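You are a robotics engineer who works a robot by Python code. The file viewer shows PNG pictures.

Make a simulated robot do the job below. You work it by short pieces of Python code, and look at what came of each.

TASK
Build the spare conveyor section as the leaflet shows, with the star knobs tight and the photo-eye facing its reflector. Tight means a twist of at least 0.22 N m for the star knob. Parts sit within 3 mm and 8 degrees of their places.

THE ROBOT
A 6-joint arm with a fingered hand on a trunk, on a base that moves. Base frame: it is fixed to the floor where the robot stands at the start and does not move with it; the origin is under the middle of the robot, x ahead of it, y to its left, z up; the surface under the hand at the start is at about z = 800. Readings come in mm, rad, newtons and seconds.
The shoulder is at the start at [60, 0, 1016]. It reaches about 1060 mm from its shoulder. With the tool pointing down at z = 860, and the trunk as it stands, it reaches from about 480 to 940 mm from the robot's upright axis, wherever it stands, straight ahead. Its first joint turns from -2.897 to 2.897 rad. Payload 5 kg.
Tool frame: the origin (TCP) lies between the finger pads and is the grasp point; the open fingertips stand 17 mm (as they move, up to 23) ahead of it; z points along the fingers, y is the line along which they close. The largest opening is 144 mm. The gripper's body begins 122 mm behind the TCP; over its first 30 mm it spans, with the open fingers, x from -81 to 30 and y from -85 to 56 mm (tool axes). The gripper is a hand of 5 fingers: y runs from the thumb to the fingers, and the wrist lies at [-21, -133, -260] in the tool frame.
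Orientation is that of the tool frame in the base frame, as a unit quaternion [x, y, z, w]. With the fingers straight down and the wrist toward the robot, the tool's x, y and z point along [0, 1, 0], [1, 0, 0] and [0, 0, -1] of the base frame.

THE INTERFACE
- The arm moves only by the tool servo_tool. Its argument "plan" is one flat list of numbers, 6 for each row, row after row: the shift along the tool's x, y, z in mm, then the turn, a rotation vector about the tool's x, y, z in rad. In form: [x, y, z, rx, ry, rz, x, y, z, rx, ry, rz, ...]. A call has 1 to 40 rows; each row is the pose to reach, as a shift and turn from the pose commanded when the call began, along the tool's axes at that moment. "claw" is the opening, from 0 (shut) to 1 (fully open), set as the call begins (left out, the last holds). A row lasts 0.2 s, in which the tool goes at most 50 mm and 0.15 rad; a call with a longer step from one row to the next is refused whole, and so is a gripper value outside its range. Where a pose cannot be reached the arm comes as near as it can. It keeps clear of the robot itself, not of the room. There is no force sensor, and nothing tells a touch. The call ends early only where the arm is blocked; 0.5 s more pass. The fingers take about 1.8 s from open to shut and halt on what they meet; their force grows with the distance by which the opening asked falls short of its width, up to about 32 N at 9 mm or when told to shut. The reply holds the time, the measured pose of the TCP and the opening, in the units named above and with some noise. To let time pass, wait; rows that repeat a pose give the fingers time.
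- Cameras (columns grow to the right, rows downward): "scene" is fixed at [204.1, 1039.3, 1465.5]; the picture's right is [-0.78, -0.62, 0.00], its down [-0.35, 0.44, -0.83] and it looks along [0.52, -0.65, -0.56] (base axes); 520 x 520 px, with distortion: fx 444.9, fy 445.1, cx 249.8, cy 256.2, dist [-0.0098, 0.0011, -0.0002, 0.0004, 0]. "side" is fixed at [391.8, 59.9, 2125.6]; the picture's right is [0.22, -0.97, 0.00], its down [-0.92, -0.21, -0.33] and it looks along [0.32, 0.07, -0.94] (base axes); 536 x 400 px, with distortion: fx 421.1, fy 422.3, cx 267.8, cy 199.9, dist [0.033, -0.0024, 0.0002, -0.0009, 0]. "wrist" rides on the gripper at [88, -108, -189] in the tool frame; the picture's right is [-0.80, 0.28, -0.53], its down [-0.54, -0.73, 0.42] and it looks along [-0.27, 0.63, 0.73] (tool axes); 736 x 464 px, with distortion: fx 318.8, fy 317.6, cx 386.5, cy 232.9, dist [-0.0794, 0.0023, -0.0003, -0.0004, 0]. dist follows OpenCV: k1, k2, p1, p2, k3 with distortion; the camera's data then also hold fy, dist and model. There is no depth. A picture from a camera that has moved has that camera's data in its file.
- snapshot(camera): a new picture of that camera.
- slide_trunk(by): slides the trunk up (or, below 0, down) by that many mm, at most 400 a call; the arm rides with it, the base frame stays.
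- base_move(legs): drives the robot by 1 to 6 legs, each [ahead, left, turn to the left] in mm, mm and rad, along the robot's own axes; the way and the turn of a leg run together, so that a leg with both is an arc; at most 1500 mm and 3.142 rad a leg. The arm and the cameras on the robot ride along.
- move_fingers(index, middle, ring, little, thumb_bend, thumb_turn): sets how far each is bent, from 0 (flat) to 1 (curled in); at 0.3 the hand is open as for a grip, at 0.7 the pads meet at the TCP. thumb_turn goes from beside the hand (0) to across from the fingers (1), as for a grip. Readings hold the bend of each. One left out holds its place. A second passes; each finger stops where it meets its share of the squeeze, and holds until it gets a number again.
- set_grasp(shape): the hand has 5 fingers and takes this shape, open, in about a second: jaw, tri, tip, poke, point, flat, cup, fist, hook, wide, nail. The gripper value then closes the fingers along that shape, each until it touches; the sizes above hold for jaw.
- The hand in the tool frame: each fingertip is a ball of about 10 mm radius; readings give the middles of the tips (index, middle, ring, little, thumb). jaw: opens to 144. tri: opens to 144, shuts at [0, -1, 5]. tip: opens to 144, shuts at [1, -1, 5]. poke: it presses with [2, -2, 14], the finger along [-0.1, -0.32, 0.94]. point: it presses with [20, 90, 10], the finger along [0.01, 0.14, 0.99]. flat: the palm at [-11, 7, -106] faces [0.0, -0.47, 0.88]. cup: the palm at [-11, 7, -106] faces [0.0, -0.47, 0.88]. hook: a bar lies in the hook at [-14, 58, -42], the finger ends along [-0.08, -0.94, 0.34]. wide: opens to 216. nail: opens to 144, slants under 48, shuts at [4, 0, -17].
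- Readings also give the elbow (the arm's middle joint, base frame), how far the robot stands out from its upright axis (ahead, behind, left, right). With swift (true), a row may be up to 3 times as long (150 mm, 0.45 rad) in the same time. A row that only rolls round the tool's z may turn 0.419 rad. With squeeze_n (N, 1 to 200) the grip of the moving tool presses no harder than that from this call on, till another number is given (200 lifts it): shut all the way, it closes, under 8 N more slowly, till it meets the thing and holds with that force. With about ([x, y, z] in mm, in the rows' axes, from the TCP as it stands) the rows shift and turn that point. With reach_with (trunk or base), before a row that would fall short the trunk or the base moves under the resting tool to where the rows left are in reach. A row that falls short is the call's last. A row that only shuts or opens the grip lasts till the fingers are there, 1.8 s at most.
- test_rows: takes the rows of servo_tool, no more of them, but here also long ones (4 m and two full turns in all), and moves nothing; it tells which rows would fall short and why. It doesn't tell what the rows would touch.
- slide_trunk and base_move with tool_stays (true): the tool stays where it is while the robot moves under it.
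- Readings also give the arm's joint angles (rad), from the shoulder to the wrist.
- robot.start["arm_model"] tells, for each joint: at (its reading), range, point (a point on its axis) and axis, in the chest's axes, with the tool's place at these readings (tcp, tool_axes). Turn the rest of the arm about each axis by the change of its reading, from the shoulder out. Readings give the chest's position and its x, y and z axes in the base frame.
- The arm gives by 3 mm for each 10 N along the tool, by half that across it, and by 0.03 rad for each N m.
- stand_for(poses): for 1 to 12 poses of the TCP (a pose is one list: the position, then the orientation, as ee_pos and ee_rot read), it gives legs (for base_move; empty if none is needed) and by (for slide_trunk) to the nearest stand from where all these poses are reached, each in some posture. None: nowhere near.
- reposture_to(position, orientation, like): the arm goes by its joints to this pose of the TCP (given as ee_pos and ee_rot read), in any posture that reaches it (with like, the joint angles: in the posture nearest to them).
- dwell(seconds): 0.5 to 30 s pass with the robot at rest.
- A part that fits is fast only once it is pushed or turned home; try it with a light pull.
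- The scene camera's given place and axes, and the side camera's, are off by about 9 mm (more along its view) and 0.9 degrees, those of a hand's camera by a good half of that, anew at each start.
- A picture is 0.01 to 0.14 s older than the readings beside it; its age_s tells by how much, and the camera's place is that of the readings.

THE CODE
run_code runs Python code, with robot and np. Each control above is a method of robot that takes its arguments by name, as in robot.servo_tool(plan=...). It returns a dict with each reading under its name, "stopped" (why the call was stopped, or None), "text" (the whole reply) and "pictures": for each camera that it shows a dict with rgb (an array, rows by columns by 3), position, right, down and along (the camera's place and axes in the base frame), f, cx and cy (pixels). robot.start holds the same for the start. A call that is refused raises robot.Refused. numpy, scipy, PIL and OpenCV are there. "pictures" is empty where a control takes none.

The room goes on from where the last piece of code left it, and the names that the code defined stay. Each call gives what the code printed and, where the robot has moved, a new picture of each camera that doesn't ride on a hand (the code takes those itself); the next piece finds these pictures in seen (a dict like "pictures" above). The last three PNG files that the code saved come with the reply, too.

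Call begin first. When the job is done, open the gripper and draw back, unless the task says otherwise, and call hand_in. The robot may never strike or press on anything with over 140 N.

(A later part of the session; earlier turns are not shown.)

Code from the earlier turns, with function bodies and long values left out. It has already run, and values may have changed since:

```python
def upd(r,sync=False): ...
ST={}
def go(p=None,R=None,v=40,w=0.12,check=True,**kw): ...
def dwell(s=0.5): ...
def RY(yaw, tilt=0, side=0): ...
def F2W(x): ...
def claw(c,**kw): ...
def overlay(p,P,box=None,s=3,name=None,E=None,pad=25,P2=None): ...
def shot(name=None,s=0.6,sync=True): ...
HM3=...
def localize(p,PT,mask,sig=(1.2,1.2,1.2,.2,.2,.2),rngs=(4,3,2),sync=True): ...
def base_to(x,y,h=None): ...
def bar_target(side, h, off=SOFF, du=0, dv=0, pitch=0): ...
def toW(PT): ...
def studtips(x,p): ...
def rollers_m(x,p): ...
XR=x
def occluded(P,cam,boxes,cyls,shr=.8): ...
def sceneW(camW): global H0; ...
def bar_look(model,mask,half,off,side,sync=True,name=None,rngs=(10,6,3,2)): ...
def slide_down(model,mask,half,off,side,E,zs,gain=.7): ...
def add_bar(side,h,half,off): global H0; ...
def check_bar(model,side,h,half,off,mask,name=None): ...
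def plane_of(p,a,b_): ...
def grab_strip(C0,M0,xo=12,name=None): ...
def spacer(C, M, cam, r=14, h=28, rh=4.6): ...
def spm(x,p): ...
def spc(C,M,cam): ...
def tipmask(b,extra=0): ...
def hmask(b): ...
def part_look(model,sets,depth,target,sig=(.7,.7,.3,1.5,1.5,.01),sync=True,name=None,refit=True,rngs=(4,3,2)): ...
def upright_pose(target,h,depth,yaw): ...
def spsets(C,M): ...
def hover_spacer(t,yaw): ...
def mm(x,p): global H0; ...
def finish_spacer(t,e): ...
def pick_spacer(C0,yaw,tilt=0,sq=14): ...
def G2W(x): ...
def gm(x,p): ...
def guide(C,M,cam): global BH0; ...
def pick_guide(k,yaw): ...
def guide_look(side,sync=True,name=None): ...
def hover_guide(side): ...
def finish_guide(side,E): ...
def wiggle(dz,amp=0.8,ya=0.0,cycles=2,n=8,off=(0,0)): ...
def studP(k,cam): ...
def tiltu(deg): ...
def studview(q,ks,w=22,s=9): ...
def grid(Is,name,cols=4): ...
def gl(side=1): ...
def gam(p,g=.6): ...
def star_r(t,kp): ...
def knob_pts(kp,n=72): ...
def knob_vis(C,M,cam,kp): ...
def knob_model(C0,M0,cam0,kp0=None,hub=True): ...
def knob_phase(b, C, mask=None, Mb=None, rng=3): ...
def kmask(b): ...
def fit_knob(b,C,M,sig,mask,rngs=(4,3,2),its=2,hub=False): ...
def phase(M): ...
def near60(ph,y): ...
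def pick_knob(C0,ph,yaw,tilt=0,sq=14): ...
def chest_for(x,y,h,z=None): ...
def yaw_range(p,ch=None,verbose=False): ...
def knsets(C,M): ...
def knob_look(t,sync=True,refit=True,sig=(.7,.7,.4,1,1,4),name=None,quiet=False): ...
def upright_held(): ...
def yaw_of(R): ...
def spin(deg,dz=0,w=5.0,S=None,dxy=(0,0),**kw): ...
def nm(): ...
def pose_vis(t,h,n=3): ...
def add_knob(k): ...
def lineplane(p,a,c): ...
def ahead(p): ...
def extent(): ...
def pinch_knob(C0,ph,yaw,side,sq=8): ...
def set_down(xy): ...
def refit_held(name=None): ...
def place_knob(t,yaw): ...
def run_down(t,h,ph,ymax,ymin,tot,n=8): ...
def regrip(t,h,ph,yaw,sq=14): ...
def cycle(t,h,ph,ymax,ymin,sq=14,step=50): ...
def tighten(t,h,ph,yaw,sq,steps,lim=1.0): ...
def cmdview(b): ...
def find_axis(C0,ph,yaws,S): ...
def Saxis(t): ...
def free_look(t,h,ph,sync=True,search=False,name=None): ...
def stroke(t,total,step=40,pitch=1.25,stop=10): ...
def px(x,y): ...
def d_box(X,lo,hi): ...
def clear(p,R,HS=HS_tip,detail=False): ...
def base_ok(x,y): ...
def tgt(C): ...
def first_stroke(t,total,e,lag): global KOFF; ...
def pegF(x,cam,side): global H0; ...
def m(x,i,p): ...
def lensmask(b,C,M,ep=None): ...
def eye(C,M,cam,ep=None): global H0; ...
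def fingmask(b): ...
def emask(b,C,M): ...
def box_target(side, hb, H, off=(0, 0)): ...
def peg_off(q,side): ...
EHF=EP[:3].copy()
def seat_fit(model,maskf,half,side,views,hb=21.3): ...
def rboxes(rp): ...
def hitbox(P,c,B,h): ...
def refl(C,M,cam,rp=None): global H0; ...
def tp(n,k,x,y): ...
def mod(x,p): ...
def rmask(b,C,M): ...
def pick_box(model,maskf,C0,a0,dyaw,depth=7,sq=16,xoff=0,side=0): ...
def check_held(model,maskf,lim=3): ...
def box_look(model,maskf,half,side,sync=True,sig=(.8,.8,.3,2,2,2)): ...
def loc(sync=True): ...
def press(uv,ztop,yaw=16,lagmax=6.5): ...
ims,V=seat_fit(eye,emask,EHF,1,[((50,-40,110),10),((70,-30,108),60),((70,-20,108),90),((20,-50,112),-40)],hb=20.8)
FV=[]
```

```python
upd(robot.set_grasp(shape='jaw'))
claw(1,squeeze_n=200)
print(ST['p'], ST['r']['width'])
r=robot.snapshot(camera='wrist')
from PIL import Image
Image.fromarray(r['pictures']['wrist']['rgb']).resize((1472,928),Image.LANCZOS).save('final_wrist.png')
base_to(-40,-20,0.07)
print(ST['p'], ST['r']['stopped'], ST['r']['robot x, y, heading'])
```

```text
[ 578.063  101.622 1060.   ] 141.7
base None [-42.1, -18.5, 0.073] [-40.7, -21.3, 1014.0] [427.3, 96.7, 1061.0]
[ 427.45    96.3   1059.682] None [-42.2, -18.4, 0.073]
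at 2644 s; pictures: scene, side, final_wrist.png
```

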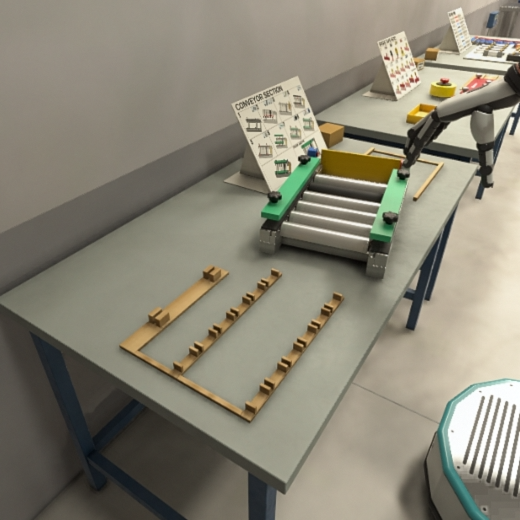

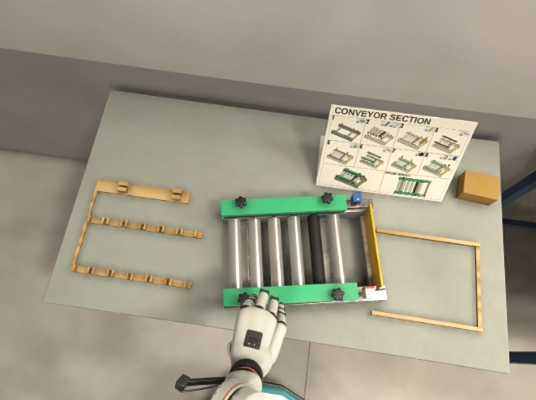

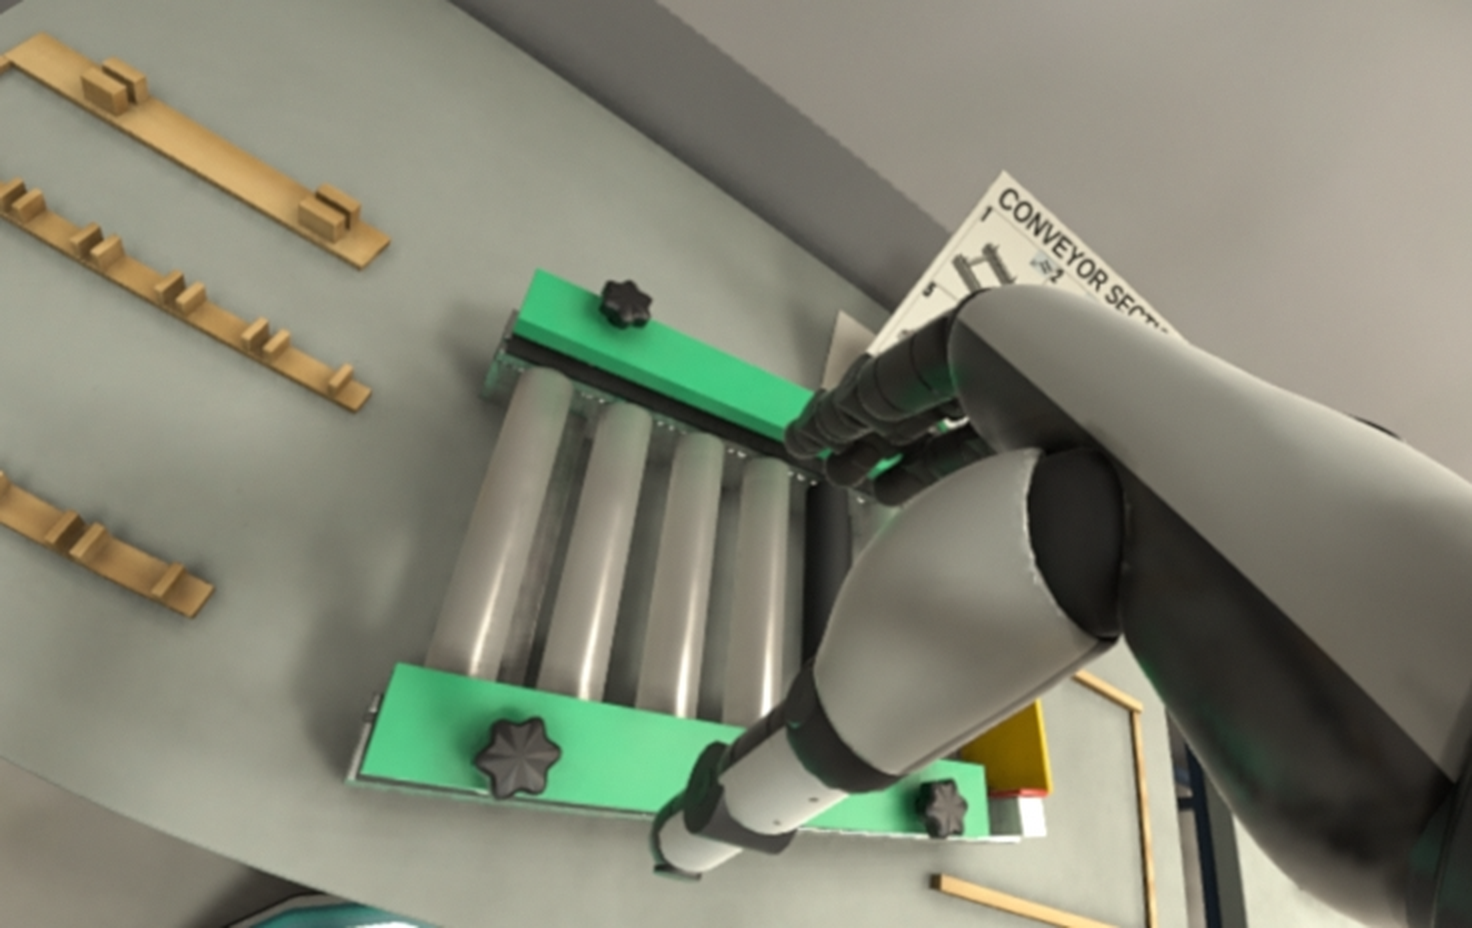

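```python
base_to(-140,-25,0.07)
dwell(3)
s=robot.snapshot(camera='side')['pictures']['side']['rgb']
Image.fromarray(s[90:330,200:500]).resize((1500,1200),Image.LANCZOS).save('final_side.png')
s=robot.snapshot(camera='scene')['pictures']['scene']['rgb']
Image.fromarray(s[60:300,210:450]).resize((1200,1200),Image.LANCZOS).save('final_scene.png')
```

```text
base None [-138.7, -26.1, 0.073] [-138.4, -27.7, 1013.1] [331.3, 90.8, 1060.1]
at 2649 s; pictures: scene, side, final_side.png, final_scene.png
```

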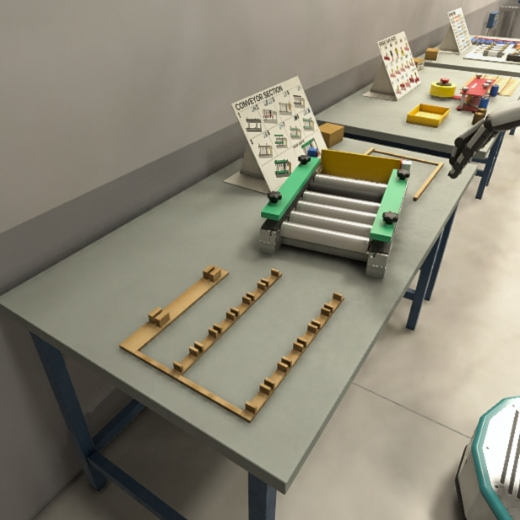

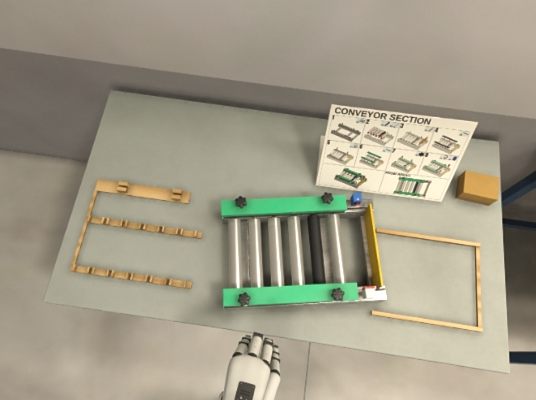

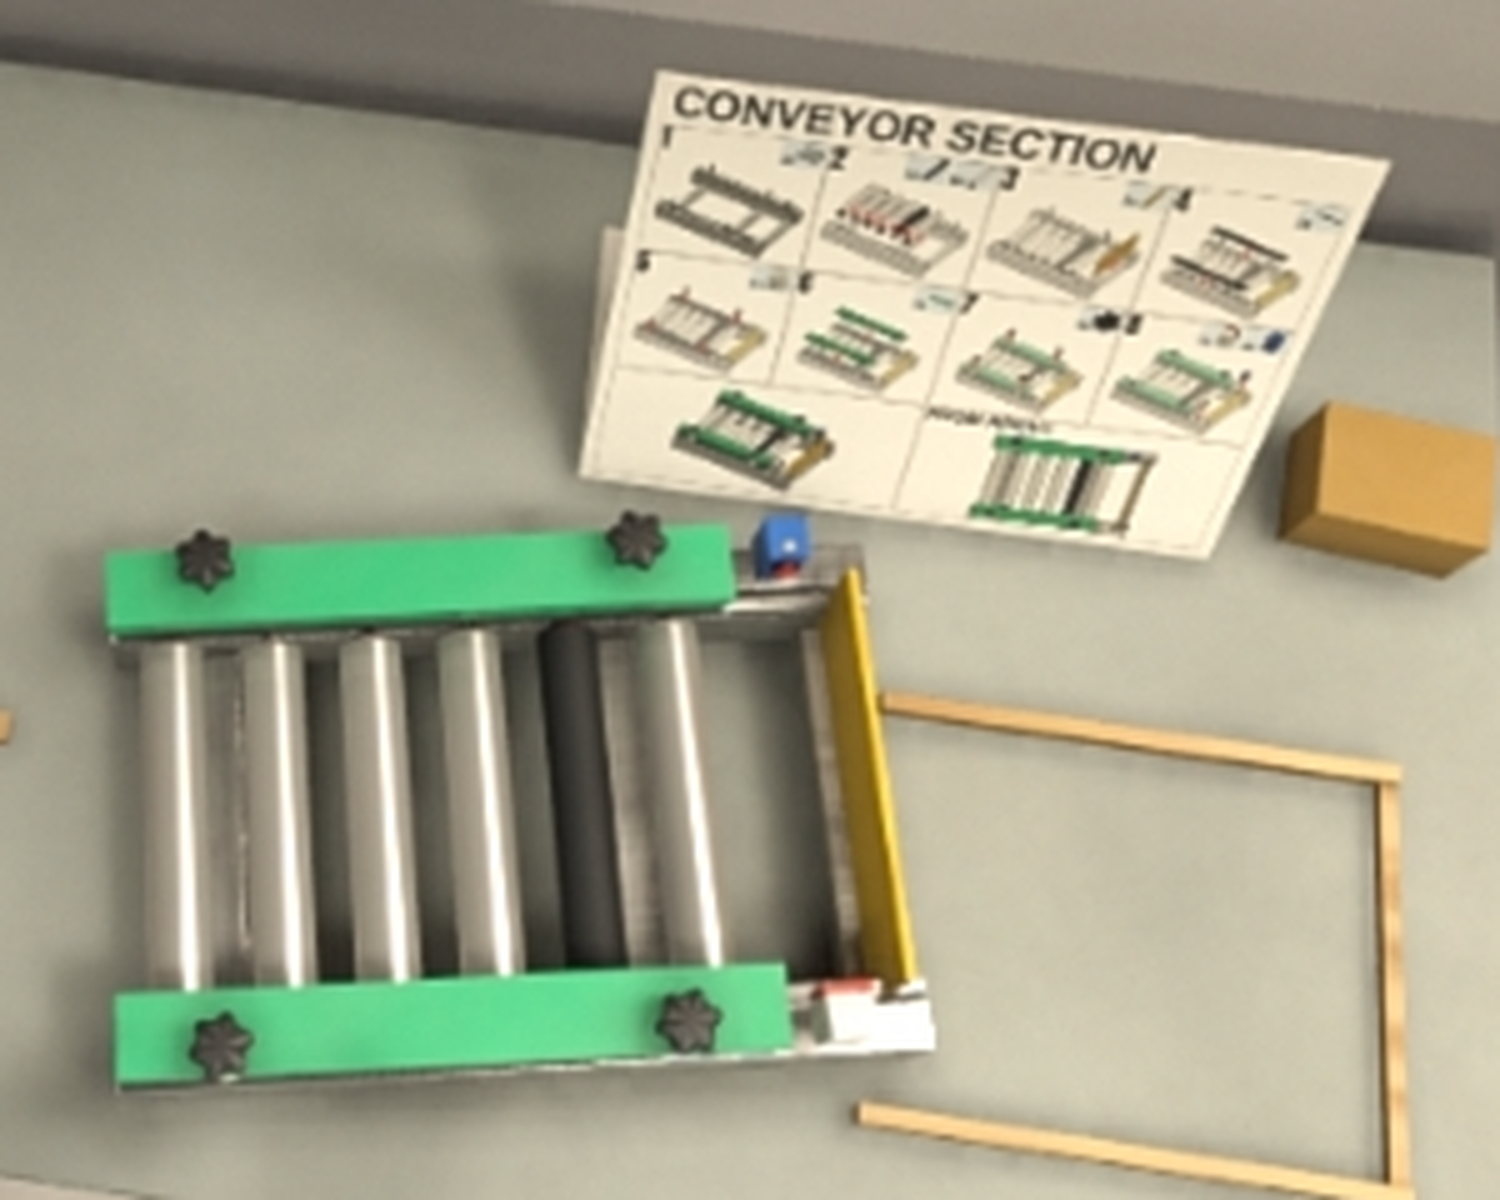

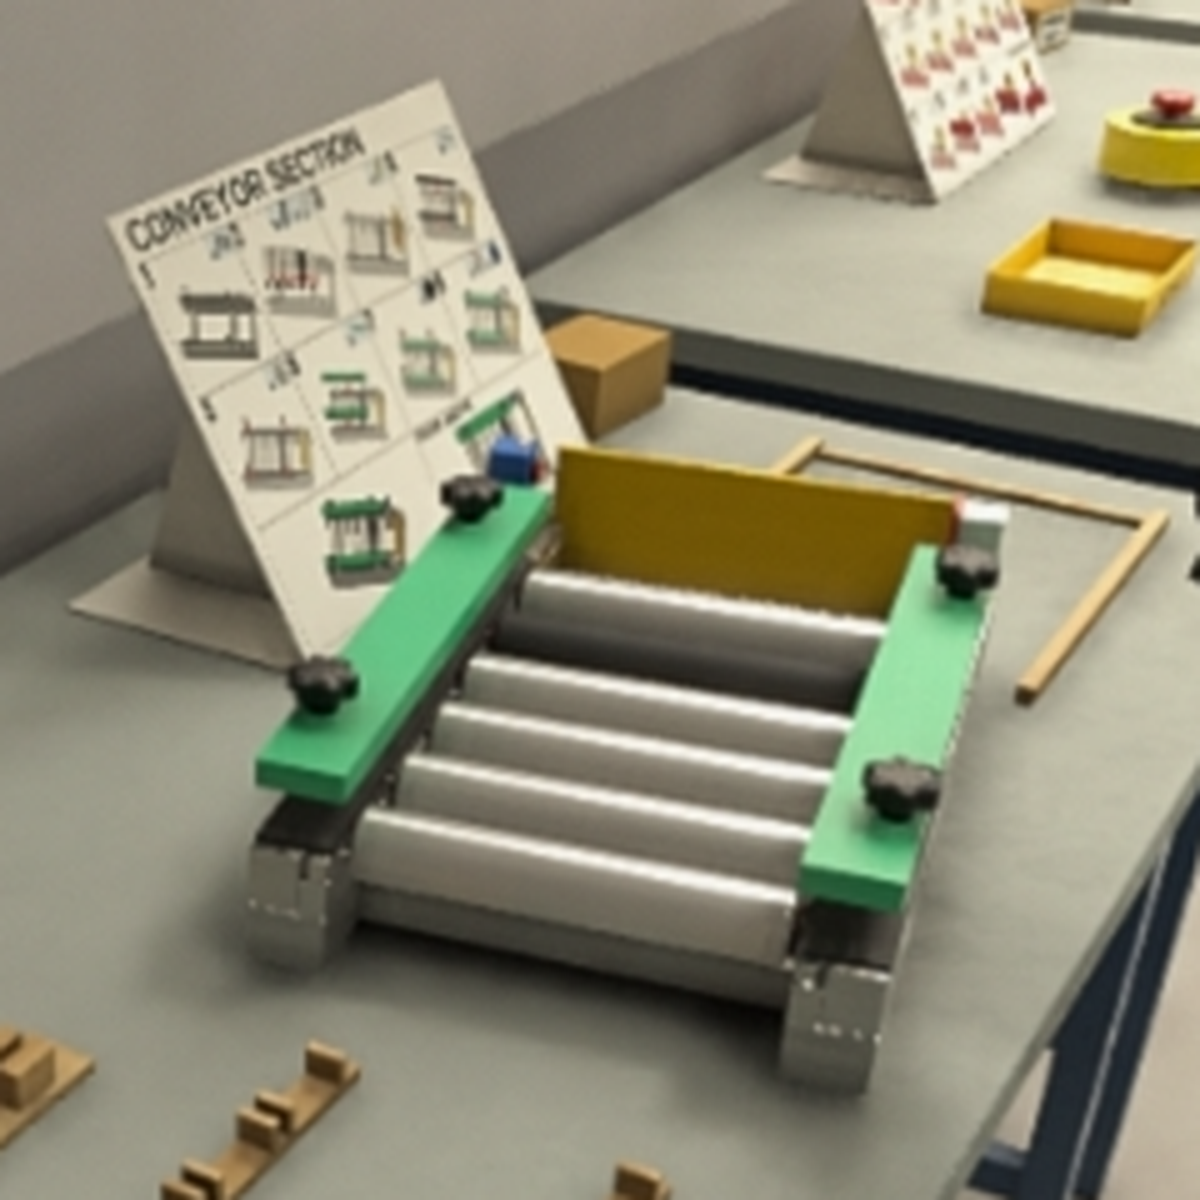

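Request:
hand_in()

```text
Handed in.
```

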